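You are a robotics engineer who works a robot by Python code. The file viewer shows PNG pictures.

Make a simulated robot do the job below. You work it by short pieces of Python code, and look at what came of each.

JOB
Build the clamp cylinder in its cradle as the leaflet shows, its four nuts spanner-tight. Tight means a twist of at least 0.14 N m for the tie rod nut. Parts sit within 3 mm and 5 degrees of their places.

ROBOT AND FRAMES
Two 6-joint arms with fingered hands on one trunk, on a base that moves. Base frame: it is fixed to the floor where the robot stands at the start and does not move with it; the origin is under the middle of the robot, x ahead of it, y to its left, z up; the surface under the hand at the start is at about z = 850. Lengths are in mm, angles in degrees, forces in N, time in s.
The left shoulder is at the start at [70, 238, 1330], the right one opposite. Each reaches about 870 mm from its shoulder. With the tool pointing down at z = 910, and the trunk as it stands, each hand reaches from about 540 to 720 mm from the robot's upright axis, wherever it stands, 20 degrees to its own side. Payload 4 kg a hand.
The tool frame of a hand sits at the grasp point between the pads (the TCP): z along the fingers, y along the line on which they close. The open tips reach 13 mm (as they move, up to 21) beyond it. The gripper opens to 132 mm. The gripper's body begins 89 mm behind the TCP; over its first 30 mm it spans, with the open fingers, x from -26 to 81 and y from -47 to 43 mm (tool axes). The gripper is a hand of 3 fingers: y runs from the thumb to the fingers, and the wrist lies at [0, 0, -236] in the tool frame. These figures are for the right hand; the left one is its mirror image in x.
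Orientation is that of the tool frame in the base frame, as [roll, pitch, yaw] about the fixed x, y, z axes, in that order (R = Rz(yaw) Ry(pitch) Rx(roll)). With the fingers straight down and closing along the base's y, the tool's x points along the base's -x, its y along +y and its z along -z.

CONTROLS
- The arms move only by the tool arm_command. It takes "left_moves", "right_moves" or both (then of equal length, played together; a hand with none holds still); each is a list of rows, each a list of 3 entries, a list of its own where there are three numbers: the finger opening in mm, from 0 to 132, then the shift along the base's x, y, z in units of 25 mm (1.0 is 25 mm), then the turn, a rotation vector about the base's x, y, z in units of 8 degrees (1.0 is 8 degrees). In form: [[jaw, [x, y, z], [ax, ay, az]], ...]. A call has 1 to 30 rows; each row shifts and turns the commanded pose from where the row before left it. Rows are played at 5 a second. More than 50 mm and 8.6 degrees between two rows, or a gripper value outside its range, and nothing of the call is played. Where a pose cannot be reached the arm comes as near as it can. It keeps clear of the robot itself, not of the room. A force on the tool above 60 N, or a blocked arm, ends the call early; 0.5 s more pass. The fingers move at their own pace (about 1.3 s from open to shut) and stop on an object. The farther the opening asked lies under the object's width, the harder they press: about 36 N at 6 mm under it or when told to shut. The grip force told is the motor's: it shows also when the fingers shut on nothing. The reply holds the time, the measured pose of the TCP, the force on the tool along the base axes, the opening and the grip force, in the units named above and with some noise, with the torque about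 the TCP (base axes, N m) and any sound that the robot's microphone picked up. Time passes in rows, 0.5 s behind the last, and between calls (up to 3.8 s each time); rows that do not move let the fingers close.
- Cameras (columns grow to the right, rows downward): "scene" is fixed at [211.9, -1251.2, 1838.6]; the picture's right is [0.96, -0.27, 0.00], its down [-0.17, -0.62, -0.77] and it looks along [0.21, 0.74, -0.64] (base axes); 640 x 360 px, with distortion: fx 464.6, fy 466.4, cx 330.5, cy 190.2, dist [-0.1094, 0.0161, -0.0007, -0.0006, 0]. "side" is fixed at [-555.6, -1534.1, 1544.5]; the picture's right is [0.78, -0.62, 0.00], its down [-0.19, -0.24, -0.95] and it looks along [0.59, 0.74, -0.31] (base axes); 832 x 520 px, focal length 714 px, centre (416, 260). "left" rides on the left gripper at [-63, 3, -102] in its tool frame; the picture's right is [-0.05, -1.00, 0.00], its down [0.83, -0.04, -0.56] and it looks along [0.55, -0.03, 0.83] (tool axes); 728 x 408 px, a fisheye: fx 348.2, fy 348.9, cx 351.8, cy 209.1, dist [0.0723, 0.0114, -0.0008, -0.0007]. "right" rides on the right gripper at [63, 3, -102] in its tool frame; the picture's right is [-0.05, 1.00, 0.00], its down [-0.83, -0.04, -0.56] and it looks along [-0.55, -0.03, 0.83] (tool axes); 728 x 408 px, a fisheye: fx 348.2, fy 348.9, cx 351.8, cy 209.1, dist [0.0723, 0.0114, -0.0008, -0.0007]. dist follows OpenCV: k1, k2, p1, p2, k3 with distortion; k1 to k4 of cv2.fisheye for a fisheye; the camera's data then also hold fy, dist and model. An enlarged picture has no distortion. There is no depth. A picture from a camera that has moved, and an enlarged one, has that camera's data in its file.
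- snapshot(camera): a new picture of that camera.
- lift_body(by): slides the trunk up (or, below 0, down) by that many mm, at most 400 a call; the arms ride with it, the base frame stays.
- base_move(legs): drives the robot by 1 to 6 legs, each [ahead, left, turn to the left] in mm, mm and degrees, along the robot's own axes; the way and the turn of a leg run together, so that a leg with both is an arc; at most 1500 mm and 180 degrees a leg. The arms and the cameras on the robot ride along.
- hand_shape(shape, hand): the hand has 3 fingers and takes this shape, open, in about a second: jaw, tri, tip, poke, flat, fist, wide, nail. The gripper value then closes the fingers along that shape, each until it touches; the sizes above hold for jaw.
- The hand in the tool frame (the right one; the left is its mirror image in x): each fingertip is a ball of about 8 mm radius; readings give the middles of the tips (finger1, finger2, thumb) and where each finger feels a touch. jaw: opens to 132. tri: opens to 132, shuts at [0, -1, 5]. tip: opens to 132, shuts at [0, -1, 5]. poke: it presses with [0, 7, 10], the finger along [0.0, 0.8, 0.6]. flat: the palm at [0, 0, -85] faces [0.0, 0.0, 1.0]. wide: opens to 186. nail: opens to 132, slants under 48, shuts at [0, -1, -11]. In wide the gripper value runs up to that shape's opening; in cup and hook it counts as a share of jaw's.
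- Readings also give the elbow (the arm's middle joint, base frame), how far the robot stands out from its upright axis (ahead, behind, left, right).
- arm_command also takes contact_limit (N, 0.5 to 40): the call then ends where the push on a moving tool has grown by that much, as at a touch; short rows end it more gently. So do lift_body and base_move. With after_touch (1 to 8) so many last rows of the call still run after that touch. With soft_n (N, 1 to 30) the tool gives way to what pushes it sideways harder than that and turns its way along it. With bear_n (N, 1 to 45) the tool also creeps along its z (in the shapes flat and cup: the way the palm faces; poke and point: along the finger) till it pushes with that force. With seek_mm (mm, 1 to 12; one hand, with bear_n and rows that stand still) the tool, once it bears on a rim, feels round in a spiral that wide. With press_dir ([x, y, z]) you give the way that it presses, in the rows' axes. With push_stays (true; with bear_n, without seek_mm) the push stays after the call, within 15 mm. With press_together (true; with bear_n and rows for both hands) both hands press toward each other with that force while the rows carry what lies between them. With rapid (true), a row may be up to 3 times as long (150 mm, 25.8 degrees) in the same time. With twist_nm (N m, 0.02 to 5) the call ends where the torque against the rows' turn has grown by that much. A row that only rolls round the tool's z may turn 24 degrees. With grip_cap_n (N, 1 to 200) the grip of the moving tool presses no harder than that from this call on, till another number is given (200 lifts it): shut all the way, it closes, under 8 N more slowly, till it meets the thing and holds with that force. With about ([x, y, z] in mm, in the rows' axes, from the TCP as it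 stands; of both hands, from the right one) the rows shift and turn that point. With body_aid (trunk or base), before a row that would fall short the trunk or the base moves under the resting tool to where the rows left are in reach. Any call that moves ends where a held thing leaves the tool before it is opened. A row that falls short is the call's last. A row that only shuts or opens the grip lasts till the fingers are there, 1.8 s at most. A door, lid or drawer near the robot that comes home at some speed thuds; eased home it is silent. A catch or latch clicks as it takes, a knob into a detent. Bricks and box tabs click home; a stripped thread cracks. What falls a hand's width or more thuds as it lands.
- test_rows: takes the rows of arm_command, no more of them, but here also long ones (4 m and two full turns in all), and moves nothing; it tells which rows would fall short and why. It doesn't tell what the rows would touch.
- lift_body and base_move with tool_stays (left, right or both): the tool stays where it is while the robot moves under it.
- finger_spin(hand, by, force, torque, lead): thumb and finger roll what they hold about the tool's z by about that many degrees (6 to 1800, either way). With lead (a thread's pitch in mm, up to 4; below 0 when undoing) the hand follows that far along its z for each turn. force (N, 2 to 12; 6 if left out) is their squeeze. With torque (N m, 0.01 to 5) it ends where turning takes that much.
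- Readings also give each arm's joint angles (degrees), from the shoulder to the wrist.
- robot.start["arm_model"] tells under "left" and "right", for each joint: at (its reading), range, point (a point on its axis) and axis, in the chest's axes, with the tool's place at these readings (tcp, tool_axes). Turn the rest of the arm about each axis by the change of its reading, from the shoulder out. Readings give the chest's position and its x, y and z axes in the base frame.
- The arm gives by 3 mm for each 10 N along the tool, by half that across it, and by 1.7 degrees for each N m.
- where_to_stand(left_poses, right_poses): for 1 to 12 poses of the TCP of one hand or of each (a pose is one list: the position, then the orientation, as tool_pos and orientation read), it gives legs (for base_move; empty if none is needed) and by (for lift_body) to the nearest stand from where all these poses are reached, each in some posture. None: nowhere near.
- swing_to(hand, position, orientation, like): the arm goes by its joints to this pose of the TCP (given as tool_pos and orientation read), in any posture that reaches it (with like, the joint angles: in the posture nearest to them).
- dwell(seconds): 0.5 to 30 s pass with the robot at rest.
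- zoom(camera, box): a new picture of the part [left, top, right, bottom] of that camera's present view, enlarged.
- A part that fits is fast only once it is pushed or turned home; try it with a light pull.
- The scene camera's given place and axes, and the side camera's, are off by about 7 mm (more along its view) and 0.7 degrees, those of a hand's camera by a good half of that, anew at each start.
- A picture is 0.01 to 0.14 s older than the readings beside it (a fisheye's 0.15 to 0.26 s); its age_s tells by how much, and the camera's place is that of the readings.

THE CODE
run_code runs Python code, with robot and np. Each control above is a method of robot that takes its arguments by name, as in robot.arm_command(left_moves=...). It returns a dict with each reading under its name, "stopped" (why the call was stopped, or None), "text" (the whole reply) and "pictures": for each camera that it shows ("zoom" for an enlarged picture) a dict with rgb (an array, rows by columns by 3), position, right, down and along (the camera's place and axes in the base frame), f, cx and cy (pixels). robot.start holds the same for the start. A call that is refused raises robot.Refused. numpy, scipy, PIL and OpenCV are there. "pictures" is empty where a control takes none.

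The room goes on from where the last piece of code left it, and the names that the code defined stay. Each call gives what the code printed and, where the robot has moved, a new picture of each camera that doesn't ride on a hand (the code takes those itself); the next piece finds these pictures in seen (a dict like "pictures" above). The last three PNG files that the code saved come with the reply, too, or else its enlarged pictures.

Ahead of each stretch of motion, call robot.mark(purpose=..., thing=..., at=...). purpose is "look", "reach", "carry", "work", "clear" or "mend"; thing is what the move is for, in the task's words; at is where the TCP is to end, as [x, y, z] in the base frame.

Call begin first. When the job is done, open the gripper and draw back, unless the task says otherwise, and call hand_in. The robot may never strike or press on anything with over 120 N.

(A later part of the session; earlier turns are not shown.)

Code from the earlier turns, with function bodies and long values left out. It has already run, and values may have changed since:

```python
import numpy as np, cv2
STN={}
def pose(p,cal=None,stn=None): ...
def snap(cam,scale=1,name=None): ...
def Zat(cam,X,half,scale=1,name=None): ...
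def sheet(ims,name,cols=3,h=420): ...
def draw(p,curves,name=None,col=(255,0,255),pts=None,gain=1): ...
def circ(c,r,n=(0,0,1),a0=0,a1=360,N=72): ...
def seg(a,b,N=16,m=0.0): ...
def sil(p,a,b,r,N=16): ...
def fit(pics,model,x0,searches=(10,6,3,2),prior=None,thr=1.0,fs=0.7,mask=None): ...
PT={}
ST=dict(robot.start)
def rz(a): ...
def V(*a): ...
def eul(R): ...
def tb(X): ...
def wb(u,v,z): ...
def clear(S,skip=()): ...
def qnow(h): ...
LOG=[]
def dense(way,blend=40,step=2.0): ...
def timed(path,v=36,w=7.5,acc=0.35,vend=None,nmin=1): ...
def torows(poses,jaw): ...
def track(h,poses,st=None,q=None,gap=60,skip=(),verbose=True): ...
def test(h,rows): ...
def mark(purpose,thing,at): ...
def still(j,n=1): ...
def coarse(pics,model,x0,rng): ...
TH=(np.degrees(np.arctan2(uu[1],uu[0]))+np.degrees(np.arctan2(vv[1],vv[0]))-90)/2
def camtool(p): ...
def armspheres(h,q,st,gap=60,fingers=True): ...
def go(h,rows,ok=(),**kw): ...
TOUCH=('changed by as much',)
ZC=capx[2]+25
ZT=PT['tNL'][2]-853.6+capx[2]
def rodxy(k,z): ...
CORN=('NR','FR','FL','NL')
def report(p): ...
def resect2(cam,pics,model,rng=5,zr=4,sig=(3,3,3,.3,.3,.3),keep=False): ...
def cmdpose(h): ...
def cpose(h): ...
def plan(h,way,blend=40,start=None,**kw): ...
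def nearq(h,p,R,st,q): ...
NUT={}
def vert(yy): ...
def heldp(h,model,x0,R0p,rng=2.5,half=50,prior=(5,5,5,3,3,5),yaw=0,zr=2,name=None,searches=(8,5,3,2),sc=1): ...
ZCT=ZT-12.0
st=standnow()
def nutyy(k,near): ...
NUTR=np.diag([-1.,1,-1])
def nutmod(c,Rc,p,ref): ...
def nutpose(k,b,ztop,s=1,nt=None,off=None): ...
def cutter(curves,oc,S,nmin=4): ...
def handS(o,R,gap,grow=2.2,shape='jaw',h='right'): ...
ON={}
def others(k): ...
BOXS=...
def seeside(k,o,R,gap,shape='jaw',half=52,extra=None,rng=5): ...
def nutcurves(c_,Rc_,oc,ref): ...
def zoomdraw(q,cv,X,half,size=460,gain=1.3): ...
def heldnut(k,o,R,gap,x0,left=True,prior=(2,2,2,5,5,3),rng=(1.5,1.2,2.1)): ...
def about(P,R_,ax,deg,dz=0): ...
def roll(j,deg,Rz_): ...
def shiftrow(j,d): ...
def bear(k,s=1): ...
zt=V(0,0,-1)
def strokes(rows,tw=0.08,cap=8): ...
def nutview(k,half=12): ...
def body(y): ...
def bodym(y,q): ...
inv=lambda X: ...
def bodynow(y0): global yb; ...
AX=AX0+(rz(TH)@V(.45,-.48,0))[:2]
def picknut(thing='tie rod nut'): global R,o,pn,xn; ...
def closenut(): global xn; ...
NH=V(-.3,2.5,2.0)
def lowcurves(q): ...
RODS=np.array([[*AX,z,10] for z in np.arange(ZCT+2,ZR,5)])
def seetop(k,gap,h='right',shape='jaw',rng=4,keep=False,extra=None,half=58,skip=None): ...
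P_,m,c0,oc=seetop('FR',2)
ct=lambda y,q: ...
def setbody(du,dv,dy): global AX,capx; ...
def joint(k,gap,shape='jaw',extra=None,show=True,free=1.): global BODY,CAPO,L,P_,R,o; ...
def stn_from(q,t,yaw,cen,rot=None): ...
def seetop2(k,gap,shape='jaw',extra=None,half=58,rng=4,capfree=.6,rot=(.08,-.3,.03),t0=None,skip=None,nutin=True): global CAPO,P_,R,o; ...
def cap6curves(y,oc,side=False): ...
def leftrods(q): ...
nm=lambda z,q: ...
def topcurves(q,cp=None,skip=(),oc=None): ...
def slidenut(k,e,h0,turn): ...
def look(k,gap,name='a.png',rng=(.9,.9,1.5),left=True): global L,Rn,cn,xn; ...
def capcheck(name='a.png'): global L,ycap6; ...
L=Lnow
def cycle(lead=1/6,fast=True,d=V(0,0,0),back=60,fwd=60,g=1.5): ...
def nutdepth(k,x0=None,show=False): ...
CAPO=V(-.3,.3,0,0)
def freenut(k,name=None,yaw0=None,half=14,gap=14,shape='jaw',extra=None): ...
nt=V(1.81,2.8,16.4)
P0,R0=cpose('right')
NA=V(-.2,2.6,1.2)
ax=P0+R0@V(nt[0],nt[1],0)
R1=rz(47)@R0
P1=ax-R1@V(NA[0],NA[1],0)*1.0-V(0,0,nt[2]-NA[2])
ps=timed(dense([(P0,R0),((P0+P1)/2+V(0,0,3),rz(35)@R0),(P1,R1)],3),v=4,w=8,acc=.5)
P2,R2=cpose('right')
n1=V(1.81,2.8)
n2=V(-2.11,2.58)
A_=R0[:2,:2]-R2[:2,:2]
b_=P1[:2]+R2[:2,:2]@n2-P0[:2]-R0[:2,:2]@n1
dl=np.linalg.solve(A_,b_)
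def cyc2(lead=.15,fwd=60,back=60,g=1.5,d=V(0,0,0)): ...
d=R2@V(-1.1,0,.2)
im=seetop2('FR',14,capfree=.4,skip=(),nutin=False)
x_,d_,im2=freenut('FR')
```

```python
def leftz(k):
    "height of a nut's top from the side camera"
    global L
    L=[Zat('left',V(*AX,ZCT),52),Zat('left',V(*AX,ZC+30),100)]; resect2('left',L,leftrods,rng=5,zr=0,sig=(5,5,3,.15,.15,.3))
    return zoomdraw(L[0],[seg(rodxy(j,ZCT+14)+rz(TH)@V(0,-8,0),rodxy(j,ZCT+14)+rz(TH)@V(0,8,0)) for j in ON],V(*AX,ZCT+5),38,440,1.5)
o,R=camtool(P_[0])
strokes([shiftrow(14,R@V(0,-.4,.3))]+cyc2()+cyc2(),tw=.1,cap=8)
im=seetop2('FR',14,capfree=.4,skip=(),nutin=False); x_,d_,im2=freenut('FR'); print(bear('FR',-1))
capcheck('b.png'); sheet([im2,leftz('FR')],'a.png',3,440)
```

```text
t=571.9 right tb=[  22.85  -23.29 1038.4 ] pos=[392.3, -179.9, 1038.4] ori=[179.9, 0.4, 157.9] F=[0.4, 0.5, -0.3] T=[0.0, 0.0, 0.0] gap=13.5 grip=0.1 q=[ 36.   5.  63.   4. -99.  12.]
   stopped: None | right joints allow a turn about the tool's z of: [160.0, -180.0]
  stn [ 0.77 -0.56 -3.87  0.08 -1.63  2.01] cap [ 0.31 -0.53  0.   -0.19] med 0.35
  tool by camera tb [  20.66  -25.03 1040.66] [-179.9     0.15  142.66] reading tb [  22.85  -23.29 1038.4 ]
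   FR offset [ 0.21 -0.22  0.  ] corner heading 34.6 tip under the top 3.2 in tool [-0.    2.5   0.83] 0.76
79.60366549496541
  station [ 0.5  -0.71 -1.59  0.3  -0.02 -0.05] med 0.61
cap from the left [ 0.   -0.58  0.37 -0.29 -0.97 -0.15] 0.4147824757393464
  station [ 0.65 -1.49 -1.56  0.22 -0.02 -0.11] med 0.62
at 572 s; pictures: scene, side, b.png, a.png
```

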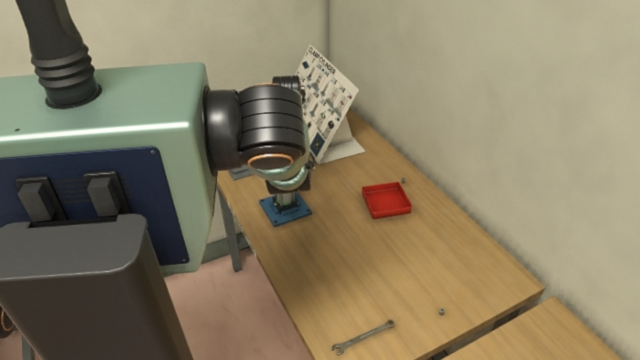

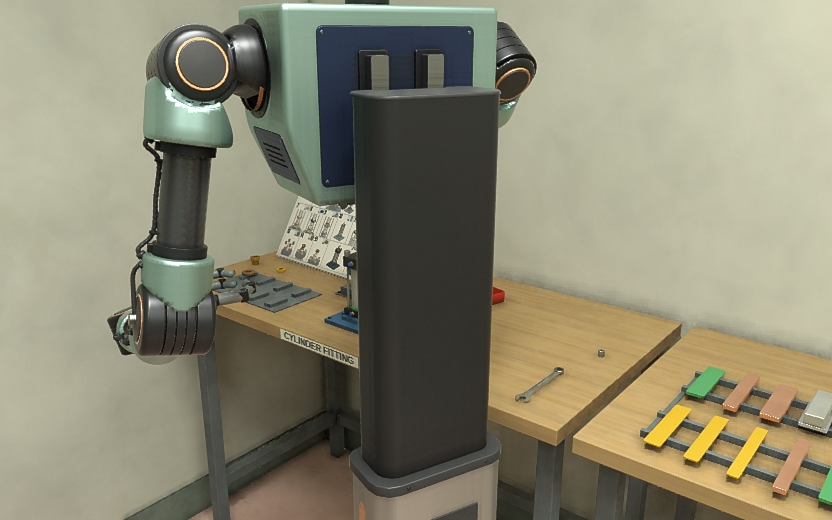

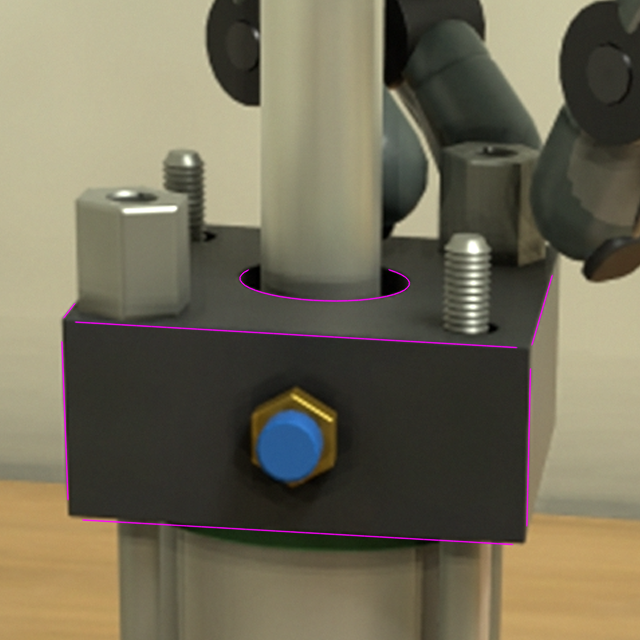

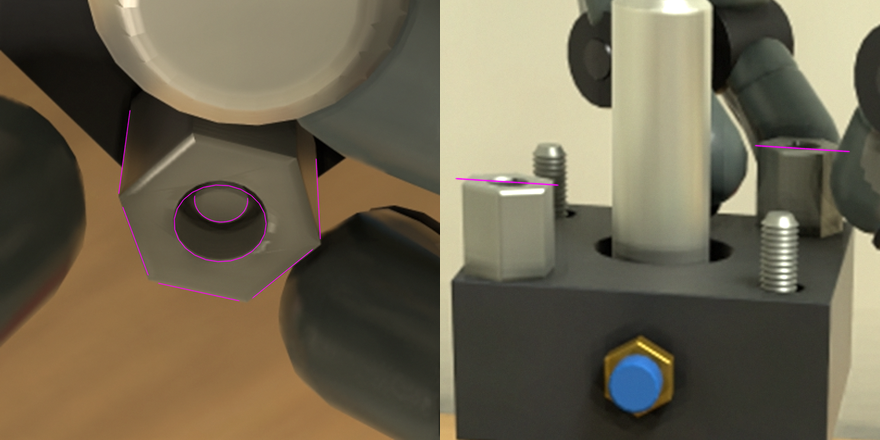

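```python
strokes(cyc2(.1)+cyc2(.1)+cyc2()[:6],tw=.1,cap=8)
ON['FR']=ZCT+14.1; CAPT=V(-.1,-.2,.1)
im=seetop2('FR',14,capfree=.4,skip=(),nutin=False); x_,d_,im2=freenut('FR'); print(bear('FR',-1))
capcheck('b.png'); sheet([im2,leftz('FR')],'a.png',3,440)
```

```text
t=581.6 right tb=[  23.48  -20.46 1035.7 ] pos=[392.3, -177.0, 1035.7] ori=[180.0, 0.1, 97.6] F=[0.2, -0.1, -0.4] T=[0.0, 0.02, -0.04] gap=15.0 grip=0.1 q=[ 37.   5.  61.   4. -99.  72.]
   stopped: None | right joints allow a turn about the tool's z of: [100.0, -240.0]
  stn [-3.11  1.56 -0.86  0.08 -0.19 -0.13] cap [ 0.54 -0.48  0.   -0.21] med 0.33
  tool by camera tb [  21.18  -22.03 1038.56] [-179.77    0.05   85.09] reading tb [  23.48  -20.46 1035.7 ]
   FR offset [-0.12  0.06  0.  ] corner heading 1.1 tip under the top 2.9 in tool [-0.67  0.73 -0.38] 0.61
139.90436362170408
  station [ 0.15 -0.73 -1.63  0.3   0.   -0.08] med 0.53
cap from the left [ 0.   -0.66  0.26 -0.23 -0.84 -0.56] 0.41583920217938264
  station [ 0.3  -1.71 -1.26  0.21 -0.01 -0.09] med 0.63
at 582 s; pictures: scene, side, b.png, a.png
```

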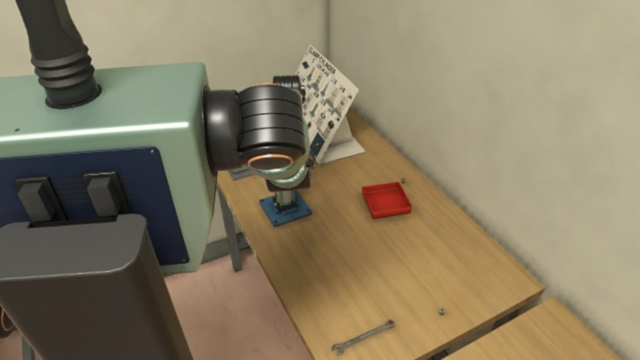

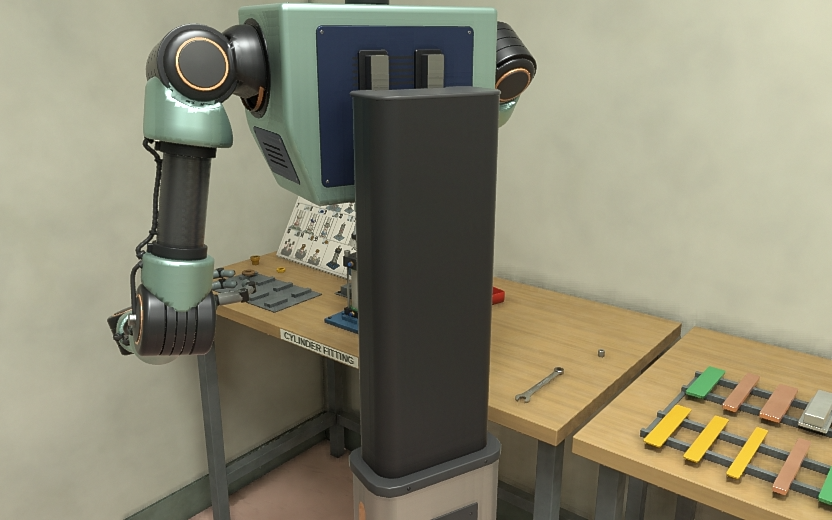

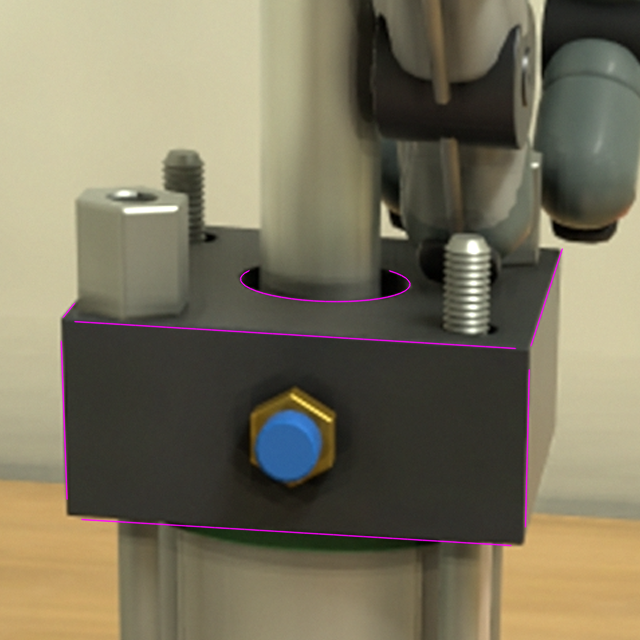

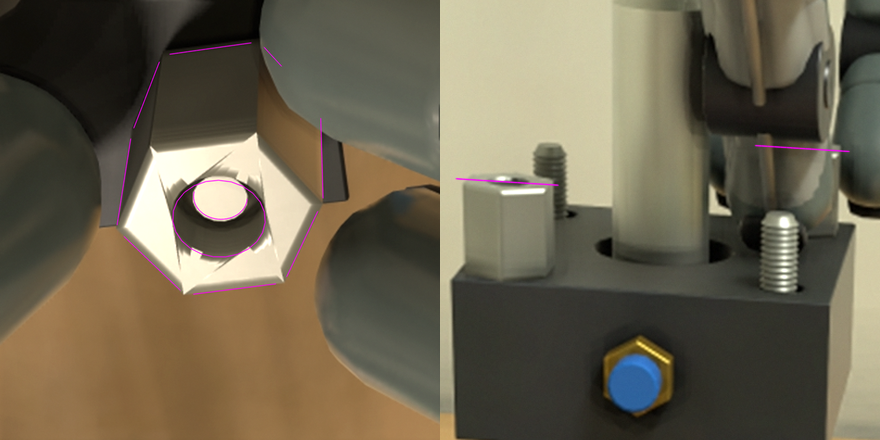

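```python
ON['FR']=ZCT+14.5; CAPT=V(-.2,-.5,.15); NT=V(0.3,2.4,1.0)
P0,R0=cpose('right'); yyC=nutyy('C',-45); RC_=vert(yyC); PC=V(*NUT['C'][:3])-RC_@NT+V(3,.8,-1.5)
way=[(P0+V(0,0,20),R0),(wb(45,-70,1062),vert(-8)),(wb(130,-330,945),vert(-28)),(PC+V(0,0,42),RC_),(PC+V(0,0,21),RC_)]
ps=plan('right',way,blend=[12,35,90,20],v=32,acc=.3); J=np.interp(np.arange(len(ps)),[0,5,len(ps)-2],[15,15,22])
track('right',ps,gap=16,skip=('table',)); test('right',torows(ps,J))
print([clear(armspheres('right',nearq('right',a,b,st,qnow('right')),st,j),skip=('table',))[0] for (a,b),j in zip(ps,J)])
qC=nearq('right',PC,RC_,st,V(-20,60,60,70,-60,80)); print(qC)
E=nutpose('NR',100,ZT+19,-1,NH)
way2=[(PC+V(0,0,35),RC_),(wb(110,-330,940),vert(-48)),(wb(-10,-110,1055),vert(-54)),(E[0]+rz(TH)@V(-3,-3,6),E[1]),E]
ps2=plan('right',way2,blend=[20,90,40,5],start=(PC,RC_),v=30,acc=.25); track('right',ps2,q=qC,gap=6,skip=('table','nuts'))
```

```text
22 rows; q min [ -50.    5.   59.    4. -106.   72.] max [ 39.  70.  91.  82. -38. 104.] end [-43.  62.  74.  78. -42.  94.] margin 9.3 max step 6.4 clear (1, 'prod/finger')
  test: every row is in reach
right fingertips at the last pose, as now bent (base frame): [[690.0, -655.0, 883.0], [678.0, -675.0, 883.0], [659.0, -648.0, 884.0]]
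[1, 1, 12, 37, 64, 88, 108, 125, 137, 140, 131, 129, 123, 114, 112, 118, 111, 83, 56, 36, 30, 21, 14]
[-36.04  56.59  68.61  73.5  -44.75  89.55]
  25 rows; q min [ -47.   -0.   67.   -0. -110.   90.] max [ 36.  67.  97.  79. -40. 124.] end [  36.    0.   67.    0. -103.  124.] margin 4.8 max step 6.2 clear (5, 'prod/finger')
at 582 s; pictures: scene, side
```

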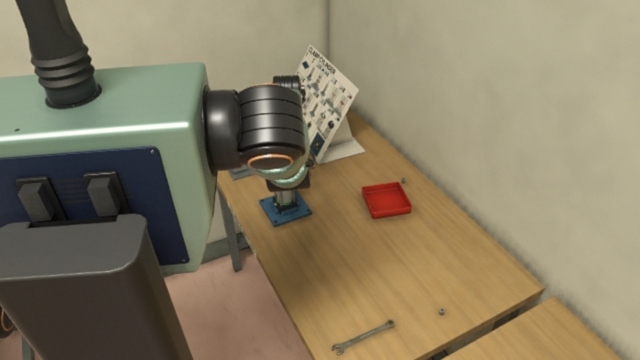

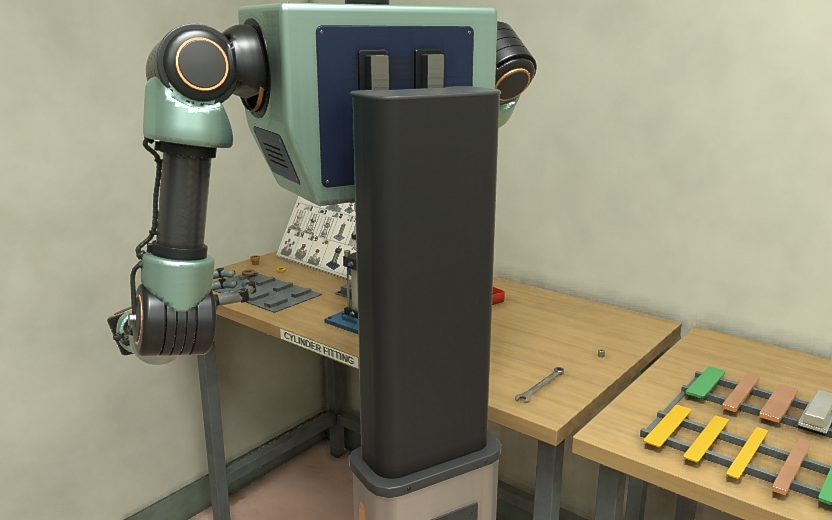

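```python
mark('reach','tie rod nut',PC)
go('right',torows(ps,J)+still(22,3))
xn,pn,im=heldp('right',nutmod,np.r_[0,2.4,21,0,0,0],NUTR,rng=4,half=16,prior=(5,5,3,1,1,8),yaw=6,zr=2)
xn,pn,im=heldp('right',nutmod,xn,NUTR,rng=1,half=16,prior=(5,5,3,1,1,8),zr=1); o,R=report(pn)
sheet([im,leftz('FR')],'a.png',2,500)
```

```text
t=587.2 right tb=[ 190.32 -549.84  887.7 ] pos=[669.8, -657.7, 887.7] ori=[-179.8, 0.0, 56.9] F=[0.7, 0.5, -0.3] T=[0.03, -0.01, -0.02] gap=21.6 grip=0.0 q=[-44.  63.  75.  78. -40.  94.]
   stopped: None | left_mean force: [0.06, 0.03, 0.16] | right_mean force: [-0.06, 0.04, -0.1] | right joints allow a turn about the tool's z of: [70.0, -260.0]
  in tool [ 4.13  1.93 21.19 -0.14  0.48 -1.12] med 0.36
  in tool [ 4.12  1.94 21.2  -0.16  0.49 -0.78] med 0.35
  tool by camera tb [ 190.92 -551.54  887.05] [-179.94    0.04   44.32] reading tb [ 190.32 -549.84  887.7 ]
  station [ 0.81 -0.47 -0.25  0.31  0.01 -0.18] med 0.6
at 587 s; pictures: scene, side, a.png
```

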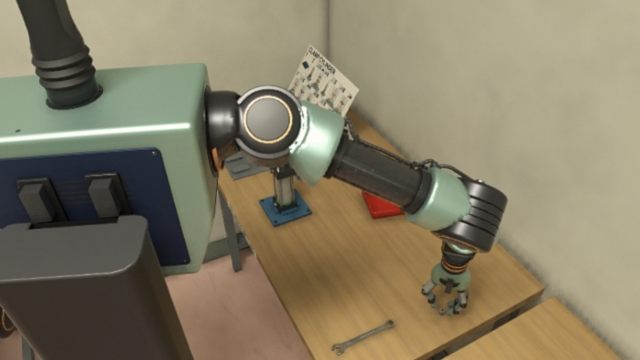

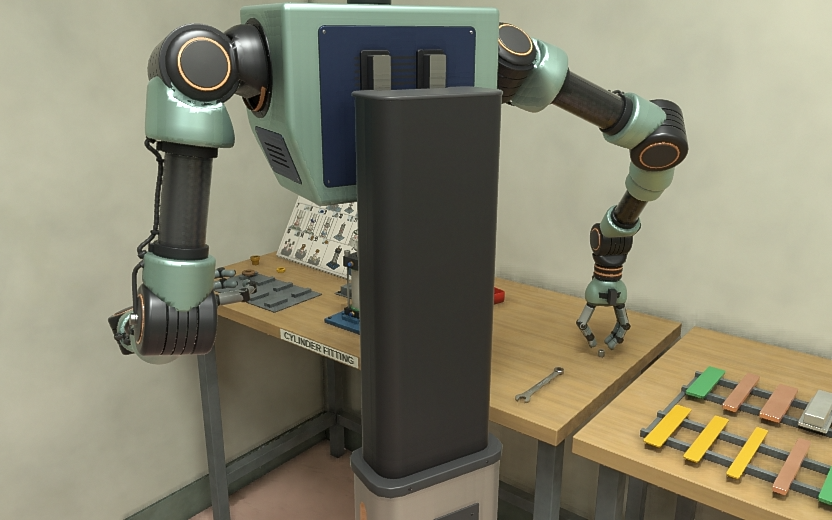

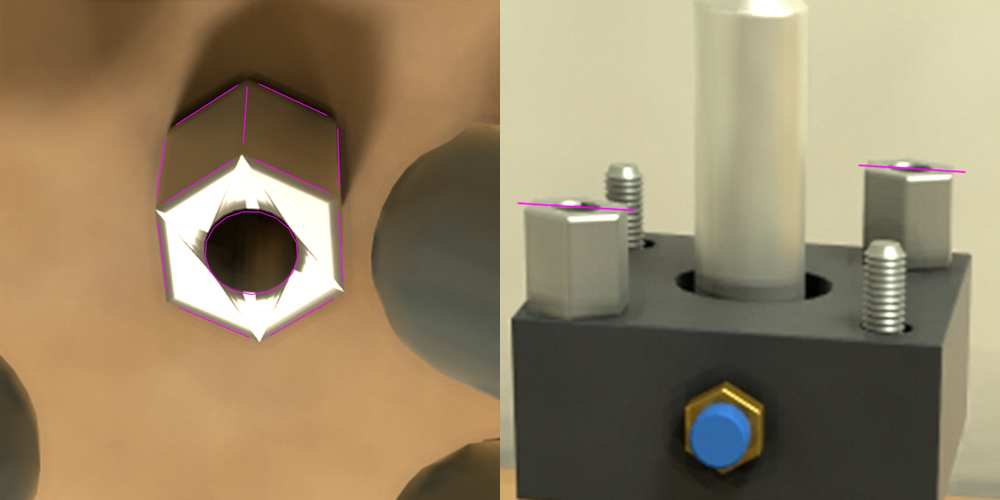

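```python
im=picknut(); im2=im
if np.abs(xn[:3]-NT).max()<2.4 and not ST['stopped']: im2=closenut()
print(ST['right_fingertips']); sheet([im,im2],'a.png',2,460)
```

```text
t=588.8 right tb=[ 196.11 -548.67  867.2 ] pos=[675.2, -655.3, 867.2] ori=[179.7, -0.1, 57.3] F=[0.0, 0.2, 1.0] T=[-0.02, 0.02, 0.0] gap=15.9 grip=0.0 q=[-37.  57.  70.  73. -44.  90.]
   stopped: None | left_mean force: [-0.23, 0.38, -0.04] | right_mean force: [-0.08, 0.02, 0.33] | right joints allow a turn about the tool's z of: [80.0, -260.0]
  in tool [-0.09  2.35  0.75 -0.11  0.68 -0.5 ] med 0.39
[-0.11  0.16  0.17]
t=590.2 right tb=[ 196.01 -548.65  867.5 ] pos=[675.1, -655.3, 867.5] ori=[179.7, -0.1, 57.3] F=[0.1, 1.0, 0.5] T=[-0.02, -0.01, -0.02] gap=1.5 grip=4.2 q=[-37.  57.  70.  73. -44.  90.]
   stopped: None | left_mean force: [0.04, 0.02, -0.22] | right_mean force: [-0.03, 0.17, 0.08] | right_touch: [[6.3, 5.7, 4.9], [-6.7, 7.1, 6.1], [-0.4, -2.8, 3.4]] | right joints allow a turn about the tool's z of: [80.0, -260.0]
[[12.5, 9.3, 6.5], [-11.9, 10.3, 6.0], [0.6, -10.1, 4.0]]
at 590 s; pictures: scene, side, a.png
```

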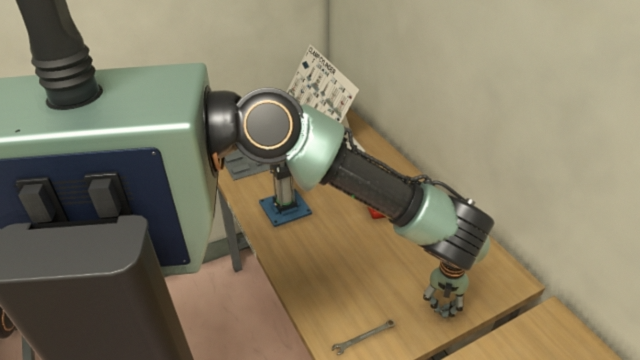

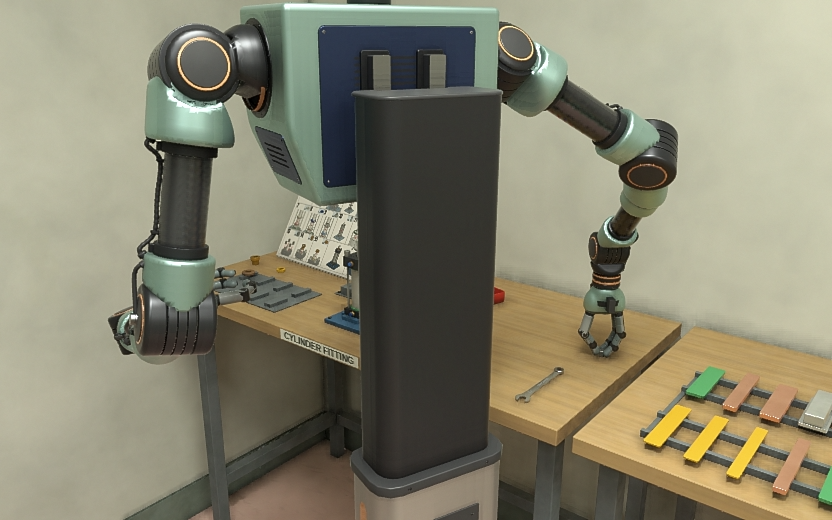

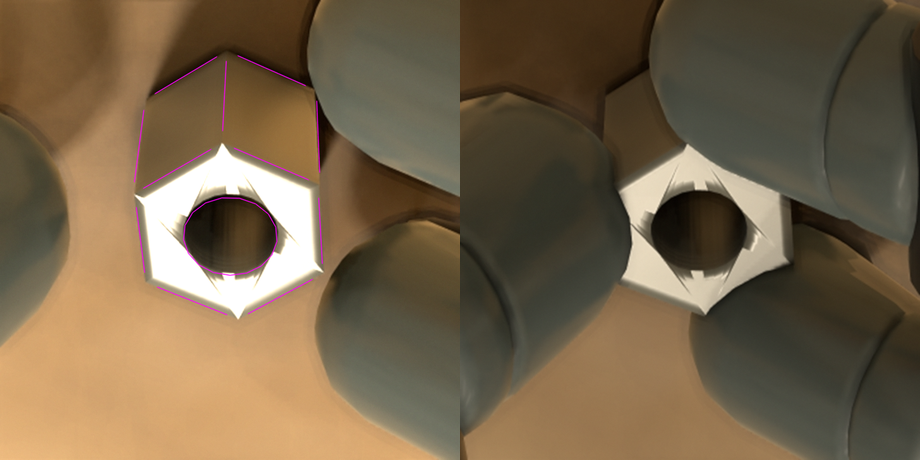

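```python
OFFC=rz(TH)@V(2.2,1.5,-2.0); NH=V(-.2,2.8,1.6)
P0,R0=cpose('right'); E=nutpose('NR',100,ZT+19,-1,NH)
way2=[(P0+V(0,0,35),R0),(wb(110,-330,940),vert(-48)),(wb(-8,-100,1056),vert(-54)),(E[0]+rz(TH)@V(-3,-3,6),E[1]),E]
ps=plan('right',way2,blend=[20,90,40,5],v=31,acc=.25); track('right',ps,gap=6,skip=('table','nuts')); rows=torows(ps,0)+still(0,3); print(len(rows))
mark('carry','tie rod nut',nutpose('NR',82,ZT+6,-1,NH)[0])
go('right',rows)
xn=np.r_[NH,0,0,0]; look('NR',2,rng=(.9,.9,1.2)); print(bear('NR',-1))
```

```text
24 rows; q min [ -46.    0.   67.    0. -109.   90.] max [ 36.  67.  96.  78. -41. 124.] end [  36.    0.   67.    0. -103.  124.] margin 5.5 max step 6.0 clear (5, 'prod/finger')
27
t=596.5 right tb=[ -19.23  -19.49 1055.6 ] pos=[350.4, -185.3, 1055.6] ori=[-179.8, 0.1, 47.7] F=[0.1, -0.3, -0.4] T=[0.03, 0.0, 0.0] gap=1.8 grip=5.6 q=[  34.    0.   70.    0. -104.  124.]
   stopped: None | left_mean force: [0.24, -0.2, 0.02] | right_mean force: [-0.26, -0.11, -0.17] | right_touch: [[5.8, 6.3, 4.6], [-6.2, 6.4, 4.8], [0.3, -3.4, 4.4]] | right joints allow a turn about the tool's z of: [40.0, -290.0]
  stn [ 0.95  2.01 -1.81  0.08 -0.04 -0.35] cap [ 0.61 -0.45  0.    0.09] med 0.35
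  tool by camera tb [ -17.31  -21.73 1058.51] [-179.62   -0.03   35.52] reading tb [ -19.23  -19.49 1055.6 ]
  station [ 5.84 -0.7  -2.33  0.44 -0.38 -0.38] med 0.36
  nut in tool [-0.49  2.9   3.43 -0.8   0.88 -2.52] med 0.56 | bottom - rod tip [ 5.23 -1.52  4.22] top [ 4.99 -1.58 18.22]
  tool [ 3.72  1.05 21.68] cmd-vision [-2.92  2.51 -3.26]
99.80471268879501
at 596 s; pictures: scene, side, a.png
```

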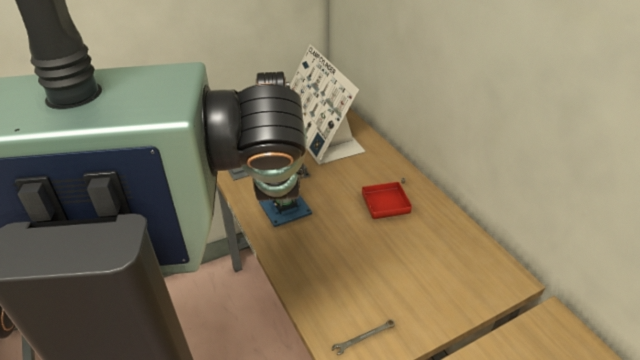

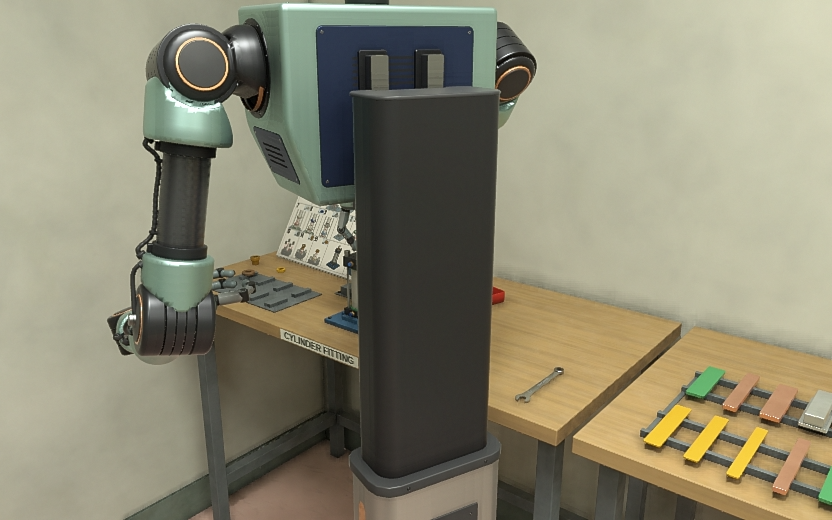

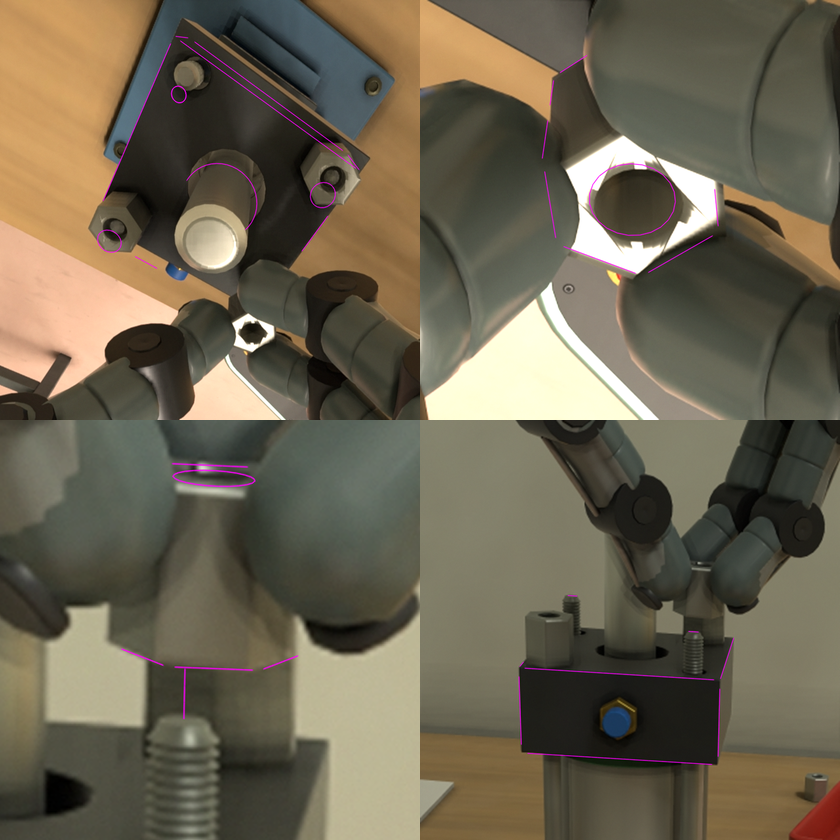

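```python
def seetop2(k,gap,shape='jaw',extra=None,half=58,rng=4.2,capfree=.6,rot=(.08,-.3,.03),t0=None,skip=None,nutin=True):
    global CAPO,P_,o,R
    a=snap('right'); q=Zat('right',V(*AX,ZCT-5),half); key=('right',q['st']); STN[key]=np.r_[0,0,0,rot]; cen=V(*AX,ZT)
    o,R=camtool(q); stn_from(q,o-(cmdpose('right')-OFFC),0,cen)
    skip=(k,) if skip is None else skip
    for it in range(2):
        o,R=camtool(q); oc=pose(q)[0]
        S=np.r_[handS(o,R,gap,2.2+(2 if it==0 else 0),shape),RODS,others(k)]
        if nutin: S=np.r_[S,[[*(o+R@V(0,2.4,z)),9] for z in(5,11)]]
        if extra is not None: S=np.r_[S,extra(o,R)]
        raw=lambda cp:topcurves(q,cp,CORN,oc)+[circ(rodxy(j,ZT),1.95,N=24) for j in CORN if j not in skip and j not in ON]*2+[circ(rodxy(j,ON[j]),3.3,N=24) for j in ON if j not in skip]+lowcurves(q)
        n0=len(raw(CAPO))-len(lowcurves(q)); A=cutter(raw(CAPO)[:n0],oc,S); B=cutter(raw(CAPO)[n0:],oc,np.r_[S,BOXS])
        def mdl(x,_q):
            cv=raw(V(x[4],x[5],0,x[6])); M=rz(x[3]); return [(c_-cen)@M.T+cen+x[:3] for c_ in A(cv[:n0])+B(cv[n0:])]
        x=np.r_[0,0,0,0,CAPO[[0,1,3]]]
        if it==0: x=coarse([q],mdl,x,{0:(rng,.7),1:(rng,.7),2:(3,1.5)})
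        x,inf=fit([q],mdl,x,searches=(8,5,3,2) if it==0 else (3,2,2),prior=[3,3,3,1,capfree,capfree,capfree])
        im=draw(q,mdl(x,q),gain=1.3); CAPO=V(x[4],x[5],0,x[6]); stn_from(q,x[:3],x[3],cen)
    print('  stn',STN[key],'cap',CAPO,'med',round(inf['med'],2)); P_=[q]; o,R=report(q); return im
CAPO=V(.5,-.5,0,0); xn=np.r_[NH,0,0,0]; look('NR',2,rng=(.9,.9,1.5))
```

```text
stn [-1.01  5.1   0.58  0.08 -0.34  0.09] cap [ 0.64 -0.57  0.   -0.51] med 0.25
  tool by camera tb [ -21.96  -21.65 1058.24] [-179.62   -0.03   34.98] reading tb [ -19.23  -19.49 1055.6 ]
  station [ 0.   -0.82 -3.6   0.39  0.28 -0.2 ] med 0.33
  nut in tool [ 0.23  3.34  2.48  1.47 -0.34 -1.34] med 0.6 | bottom - rod tip [ 0.84 -1.14  4.92] top [ 1.16 -1.46 18.91]
  tool [-0.93  1.12 21.41] cmd-vision [ 1.73  2.43 -3.  ]
at 596 s; pictures: scene, side, a.png
```

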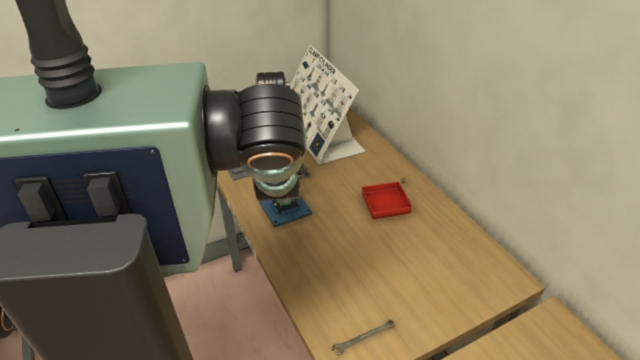

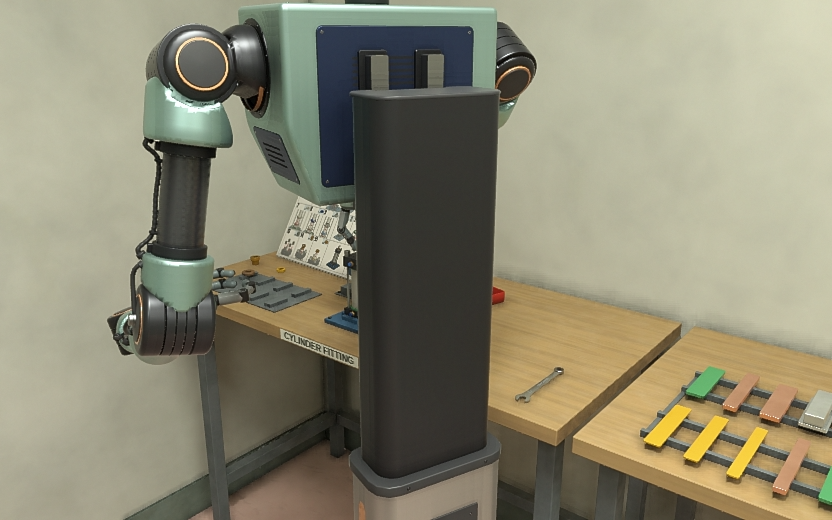

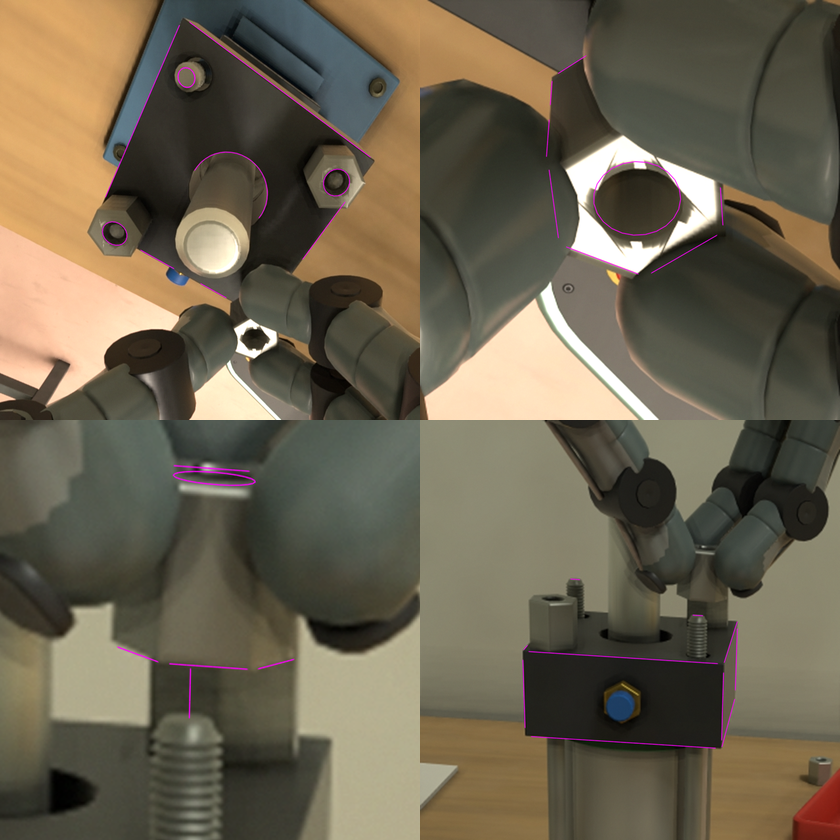

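```python
slidenut('NR',(.65,-1.4),4.9,18)
print(bear('NR',-1)); look('NR',2)
```

```text
24
t=601.3 right tb=[ -21.2   -20.08 1042.9 ] pos=[348.6, -186.3, 1042.9] ori=[180.0, 0.3, 65.4] F=[-0.4, 0.0, 1.4] T=[0.0, -0.05, -0.05] gap=1.8 grip=5.7 q=[  34.    0.   68.    0. -102.  106.]
   stopped: stopped in row 21 (right hand): the force on the tool changed by as much as was asked; the commanded pose now lies on the row's line, as far along as the tool got | right_touch: [[6.1, 4.3, 4.8], [-6.1, 5.9, 4.4], [0.5, -3.5, 3.6]] | right joints allow a turn about the tool's z of: [60.0, -270.0] | stopped in row 21 (right hand): the force on the tool changed by as much as was asked; the commanded pose now lies on the row's line, as far along as the tool got
82.10436362170407
  stn [-2.65  3.58 -0.24  0.08 -0.26 -0.03] cap [ 0.59 -0.46  0.   -0.33] med 0.28
  tool by camera tb [ -23.35  -20.67 1044.74] [-179.85    0.3    52.83] reading tb [ -21.2   -20.08 1042.9 ]
  station [ 2.63 -1.   -3.15  0.35  0.03 -0.47] med 0.4
  nut in tool [-0.44  3.16  2.21 -0.09  2.54 -0.23] med 0.5 | bottom - rod tip [ 0.24  0.28 -8.3 ] top [-0.08 -0.16  5.69]
  tool [-2.33  2.1   7.91] cmd-vision [ 2.42  2.18 -2.74]
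at 601 s; pictures: scene, side, a.png
```

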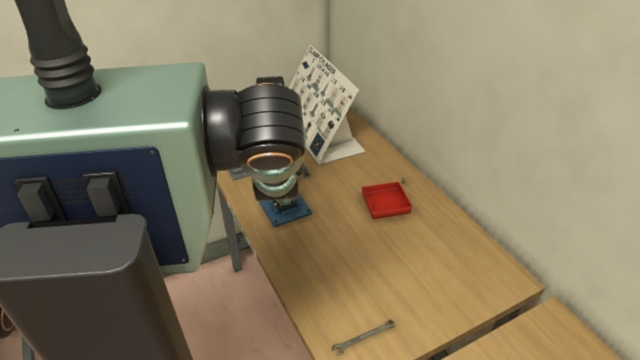

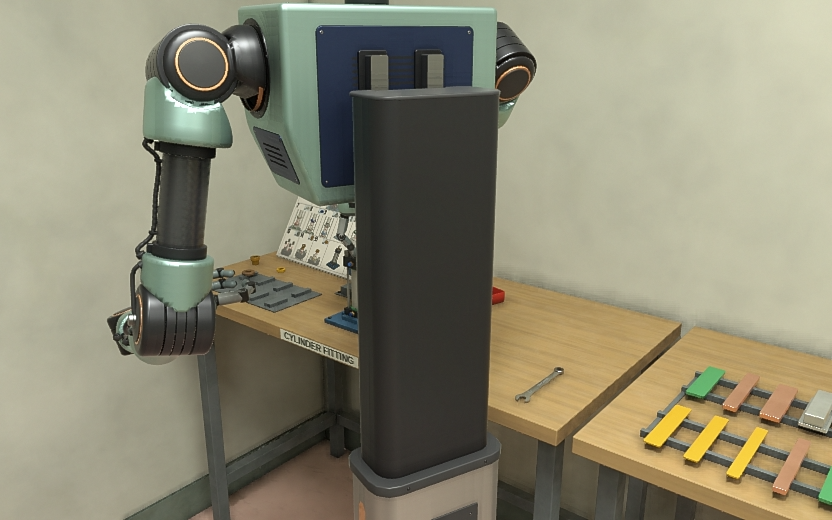

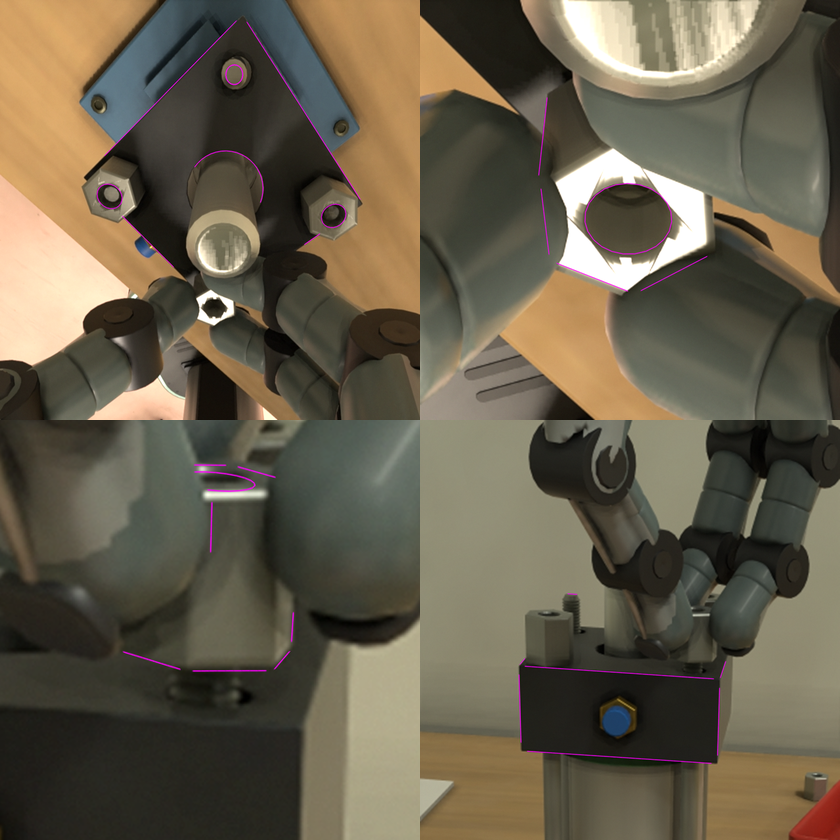

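```python
NA=V(-.2,2.7,1.2)
mark('work','tie rod nut',cmdpose('right')-V(0,0,5))
first=[roll(0,a,zt) for a in(8,21,21,8)]+cyc2(2.4)[5:]
strokes(first+cyc2(.12)+cyc2(.12),tw=.1,cap=7.9+.1); NS=3
def check(k,s=-1):
    global x_,d_
    im=seetop2(k,14,capfree=.3,skip=(k,),nutin=True); x_,d_,im2=freenut(k)
    ON[k]=ZT+d_-.25; o,R=camtool(P_[0]); nt=R.T@(rodxy(k,ON[k])+V(x_[0],x_[1],0)-o); print('  NS',NS,'b',round(bear(k,s),1),'nut in tool',nt)
    return nt,im2
ON['NR']=ZT+5.2; nt,imA=check('NR'); ims=[imA]
def spin(k,n,want=0.6,lead=.12,s=-1):
    global NS,nt
    o,R=camtool(P_[0]); e=nt-V(NA[0],NA[1],want); d=R@(np.clip(e,-2,2)*V(.5,.5,.5)*(np.abs(e)>.7))
    for i in range(0,n,3):
        m_=min(3,n-i); rows=sum([cyc2(lead,d=d if (i==0 and j==0) else V(0,0,0)) for j in range(m_)],[])
        strokes(rows,tw=.1,cap=8)
        if ST['stopped']: break
        NS+=m_
    nt,im=check(k,s); return im
ims.append(spin('NR',6,0.)); sheet(ims,'a.png',3,420)
```

```text
t=610.9 right tb=[ -20.06  -17.26 1039.9 ] pos=[349.1, -183.3, 1039.9] ori=[-179.9, 0.3, 67.8] F=[0.4, -0.3, -0.2] T=[-0.02, 0.04, 0.0] gap=13.4 grip=0.0 q=[  34.    0.   67.    0. -102.  104.]
   stopped: None | right joints allow a turn about the tool's z of: [60.0, -270.0]
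  stn [-1.55  4.32 -1.    0.08 -0.84  0.84] cap [ 0.61 -0.45  0.   -0.34] med 0.29
  tool by camera tb [ -23.62  -20.3  1042.57] [-179.66    0.19   54.06] reading tb [ -20.06  -17.26 1039.9 ]
   NR offset [-0.1  -0.46  0.  ] corner heading 5.4 tip under the top 5.9 in tool [-0.91  3.75  0.52] 1.16
  NS 3 b 79.7 nut in tool [-0.91  3.75  0.07]
t=621.1 right tb=[ -20.98  -19.1  1041.1 ] pos=[348.6, -185.3, 1041.1] ori=[-180.0, 0.2, 67.8] F=[0.7, -0.1, 0.5] T=[0.02, -0.01, -0.03] gap=14.3 grip=0.1 q=[  34.    0.   68.    0. -102.  104.]
   stopped: None | right joints allow a turn about the tool's z of: [60.0, -270.0]
t=632.0 right tb=[ -20.71  -19.26 1038.6 ] pos=[348.9, -185.4, 1038.6] ori=[-180.0, 0.3, 67.8] F=[0.5, 0.4, -0.3] T=[-0.07, -0.01, 0.01] gap=13.3 grip=0.1 q=[  34.    0.   67.    0. -102.  104.]
   stopped: None | right joints allow a turn about the tool's z of: [60.0, -270.0]
  stn [ 0.17  4.46  0.63  0.08 -0.89  0.91] cap [ 0.11 -0.93  0.    1.13] med 0.42
  tool by camera tb [ -22.44  -22.69 1041.38] [-179.79    0.18   53.9 ] reading tb [ -20.71  -19.26 1038.6 ]
   NR offset [ 0.27 -0.79  0.  ] corner heading 4.7 tip under the top 6.95 in tool [ 0.28  1.87 -1.1 ] 0.57
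  NS 9 b 79.7 nut in tool [ 0.27  1.87 -2.15]
at 632 s; pictures: scene, side, a.png
```

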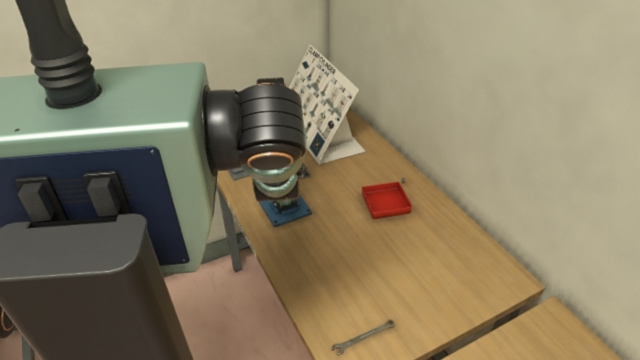

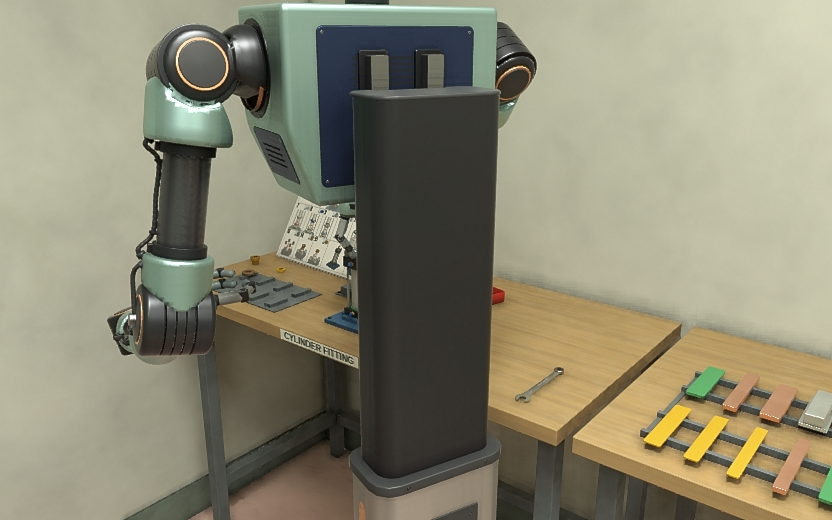

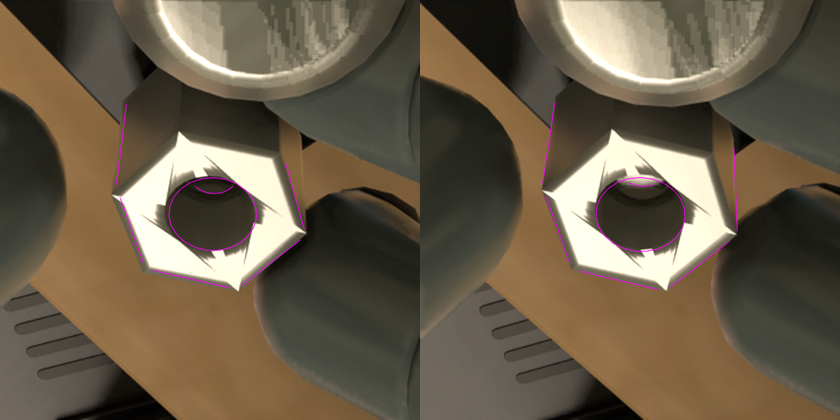

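```python
def sidez(k,head,z0,gap=14):
    global L
    L=[Zat('left',V(*AX,ZCT),52),Zat('left',V(*AX,ZC+30),100)]; resect2('left',L,leftrods2,rng=5,zr=0,sig=(5,5,3,.15,.15,.3)); q=L[0]; oc=pose(q)[0]
    o,R=camtool(P_[0]); S=np.r_[handS(o,R,gap,.8),RODS*V(1,1,1,.85),[[*rodxy(j,z),7.5] for j in ON if j!=k for z in(ZCT+4,ZCT+9)]]
    ref=(rodxy(k,z0),rz(TH+head)); cu=cutter(nutcurves(*ref,oc,ref),oc,S); m=lambda x,_:cu(nutcurves(rodxy(k,x[0])+rz(TH)@V(0,x[1],0),ref[1],oc,ref))
    x=coarse([q],m,V(z0,0),{0:(1.5,.15),1:(.6,.3)}); x,inf=fit([q],m,x,searches=(3,2),prior=[1,.4]); print('   side:',k,'top over nominal',round(x[0]-ZCT-14,2),round(x[1],2),round(inf['med'],2))
    return x[0],zoomdraw(q,m(x,0),rodxy(k,ZCT+7),22,420,1.5)
def leftrods2(q):
    cv=[c_ for j in('NL','NR') for c_ in sil(q,rodxy(j,ZC+62),rodxy(j,ZCT-34),2.73,16)]
    if q is L[0]: cc=topcurves(q,CAPO,CORN); cv+=[cc[3]]+cc[4:-1]
    else: cv+=[circ(PT[j],4.2,N=16) for j in('cNL','cNR','cFR')]
    return cv
def check(k,s=-1):
    global x_,d_
    ON[k]=max(ZCT+14,Z0-NS/6); im=seetop2(k,14,capfree=.1,skip=(k,),nutin=True); x_,d_,im2=freenut(k); z,im3=sidez(k,x_[2],ON[k])
    o,R=camtool(P_[0]); nt=R.T@(rodxy(k,ON[k])+V(x_[0],x_[1],0)-o); print('  NS',NS,'expected over nominal',round(ON[k]-ZCT-14,2),'b',round(bear(k,s),1),'nut in tool',nt)
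    return nt,np.hstack([cv2.resize(np.asarray(im2),(420,420)),im3])
CAPO=V(.6,-.45,0,-.35); Z0=ZT+5.75; nt,imA=check('NR')
imB=spin('NR',6,0.3); sheet([imA,imB],'a.png',1,420)
```

```text
stn [ 0.19  4.51  0.7   0.08 -0.87  0.88] cap [ 0.1  -1.04  0.    1.12] med 0.36
  tool by camera tb [ -22.44  -22.78 1041.36] [-179.79    0.18   53.94] reading tb [ -20.71  -19.26 1038.6 ]
   NR offset [ 0.03 -1.14  0.  ] corner heading 5.4 tip under the top 6.85 in tool [-0.06  1.84  0.27] 0.39
  station [ 2.4   1.19 -2.7   0.62 -0.02 -0.17] med 0.48
   side: NR top over nominal 2.2 -0.02 0.78
  NS 9 expected over nominal 2.25 b 79.7 nut in tool [-0.06  1.84  0.27]
t=642.0 right tb=[ -21.17  -19.47 1038.1 ] pos=[348.5, -185.7, 1038.1] ori=[179.9, 0.2, 67.6] F=[-0.3, -0.3, 0.0] T=[0.02, 0.02, 0.01] gap=12.8 grip=0.1 q=[  34.    0.   68.    0. -102.  104.]
   stopped: None | right joints allow a turn about the tool's z of: [60.0, -270.0]
t=653.2 right tb=[ -21.07  -18.57 1038.  ] pos=[348.4, -184.8, 1038.0] ori=[-179.8, 0.0, 67.7] F=[-0.2, -0.3, -0.2] T=[0.01, 0.0, -0.02] gap=14.9 grip=0.1 q=[  34.    0.   67.    0. -101.  104.]
   stopped: None | right joints allow a turn about the tool's z of: [60.0, -270.0]
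  stn [-1.36  2.78 -0.92  0.08 -0.28 -0.01] cap [ 0.57 -0.39  0.   -0.34] med 0.32
  tool by camera tb [ -23.37  -20.18 1040.35] [-179.55    0.     54.95] reading tb [ -21.07  -18.57 1038.  ]
   NR offset [-0.45 -0.43  0.  ] corner heading 5.7 tip under the top 5.0 in tool [-1.39  3.29  0.25] 1.05
  station [ 2.46 -1.24 -2.76  0.38  0.01 -0.45] med 0.35
   side: NR top over nominal 1.58 0.16 0.64
  NS 15 expected over nominal 1.25 b 79.8 nut in tool [-1.39  3.29  0.25]
at 653 s; pictures: scene, side, a.png
```

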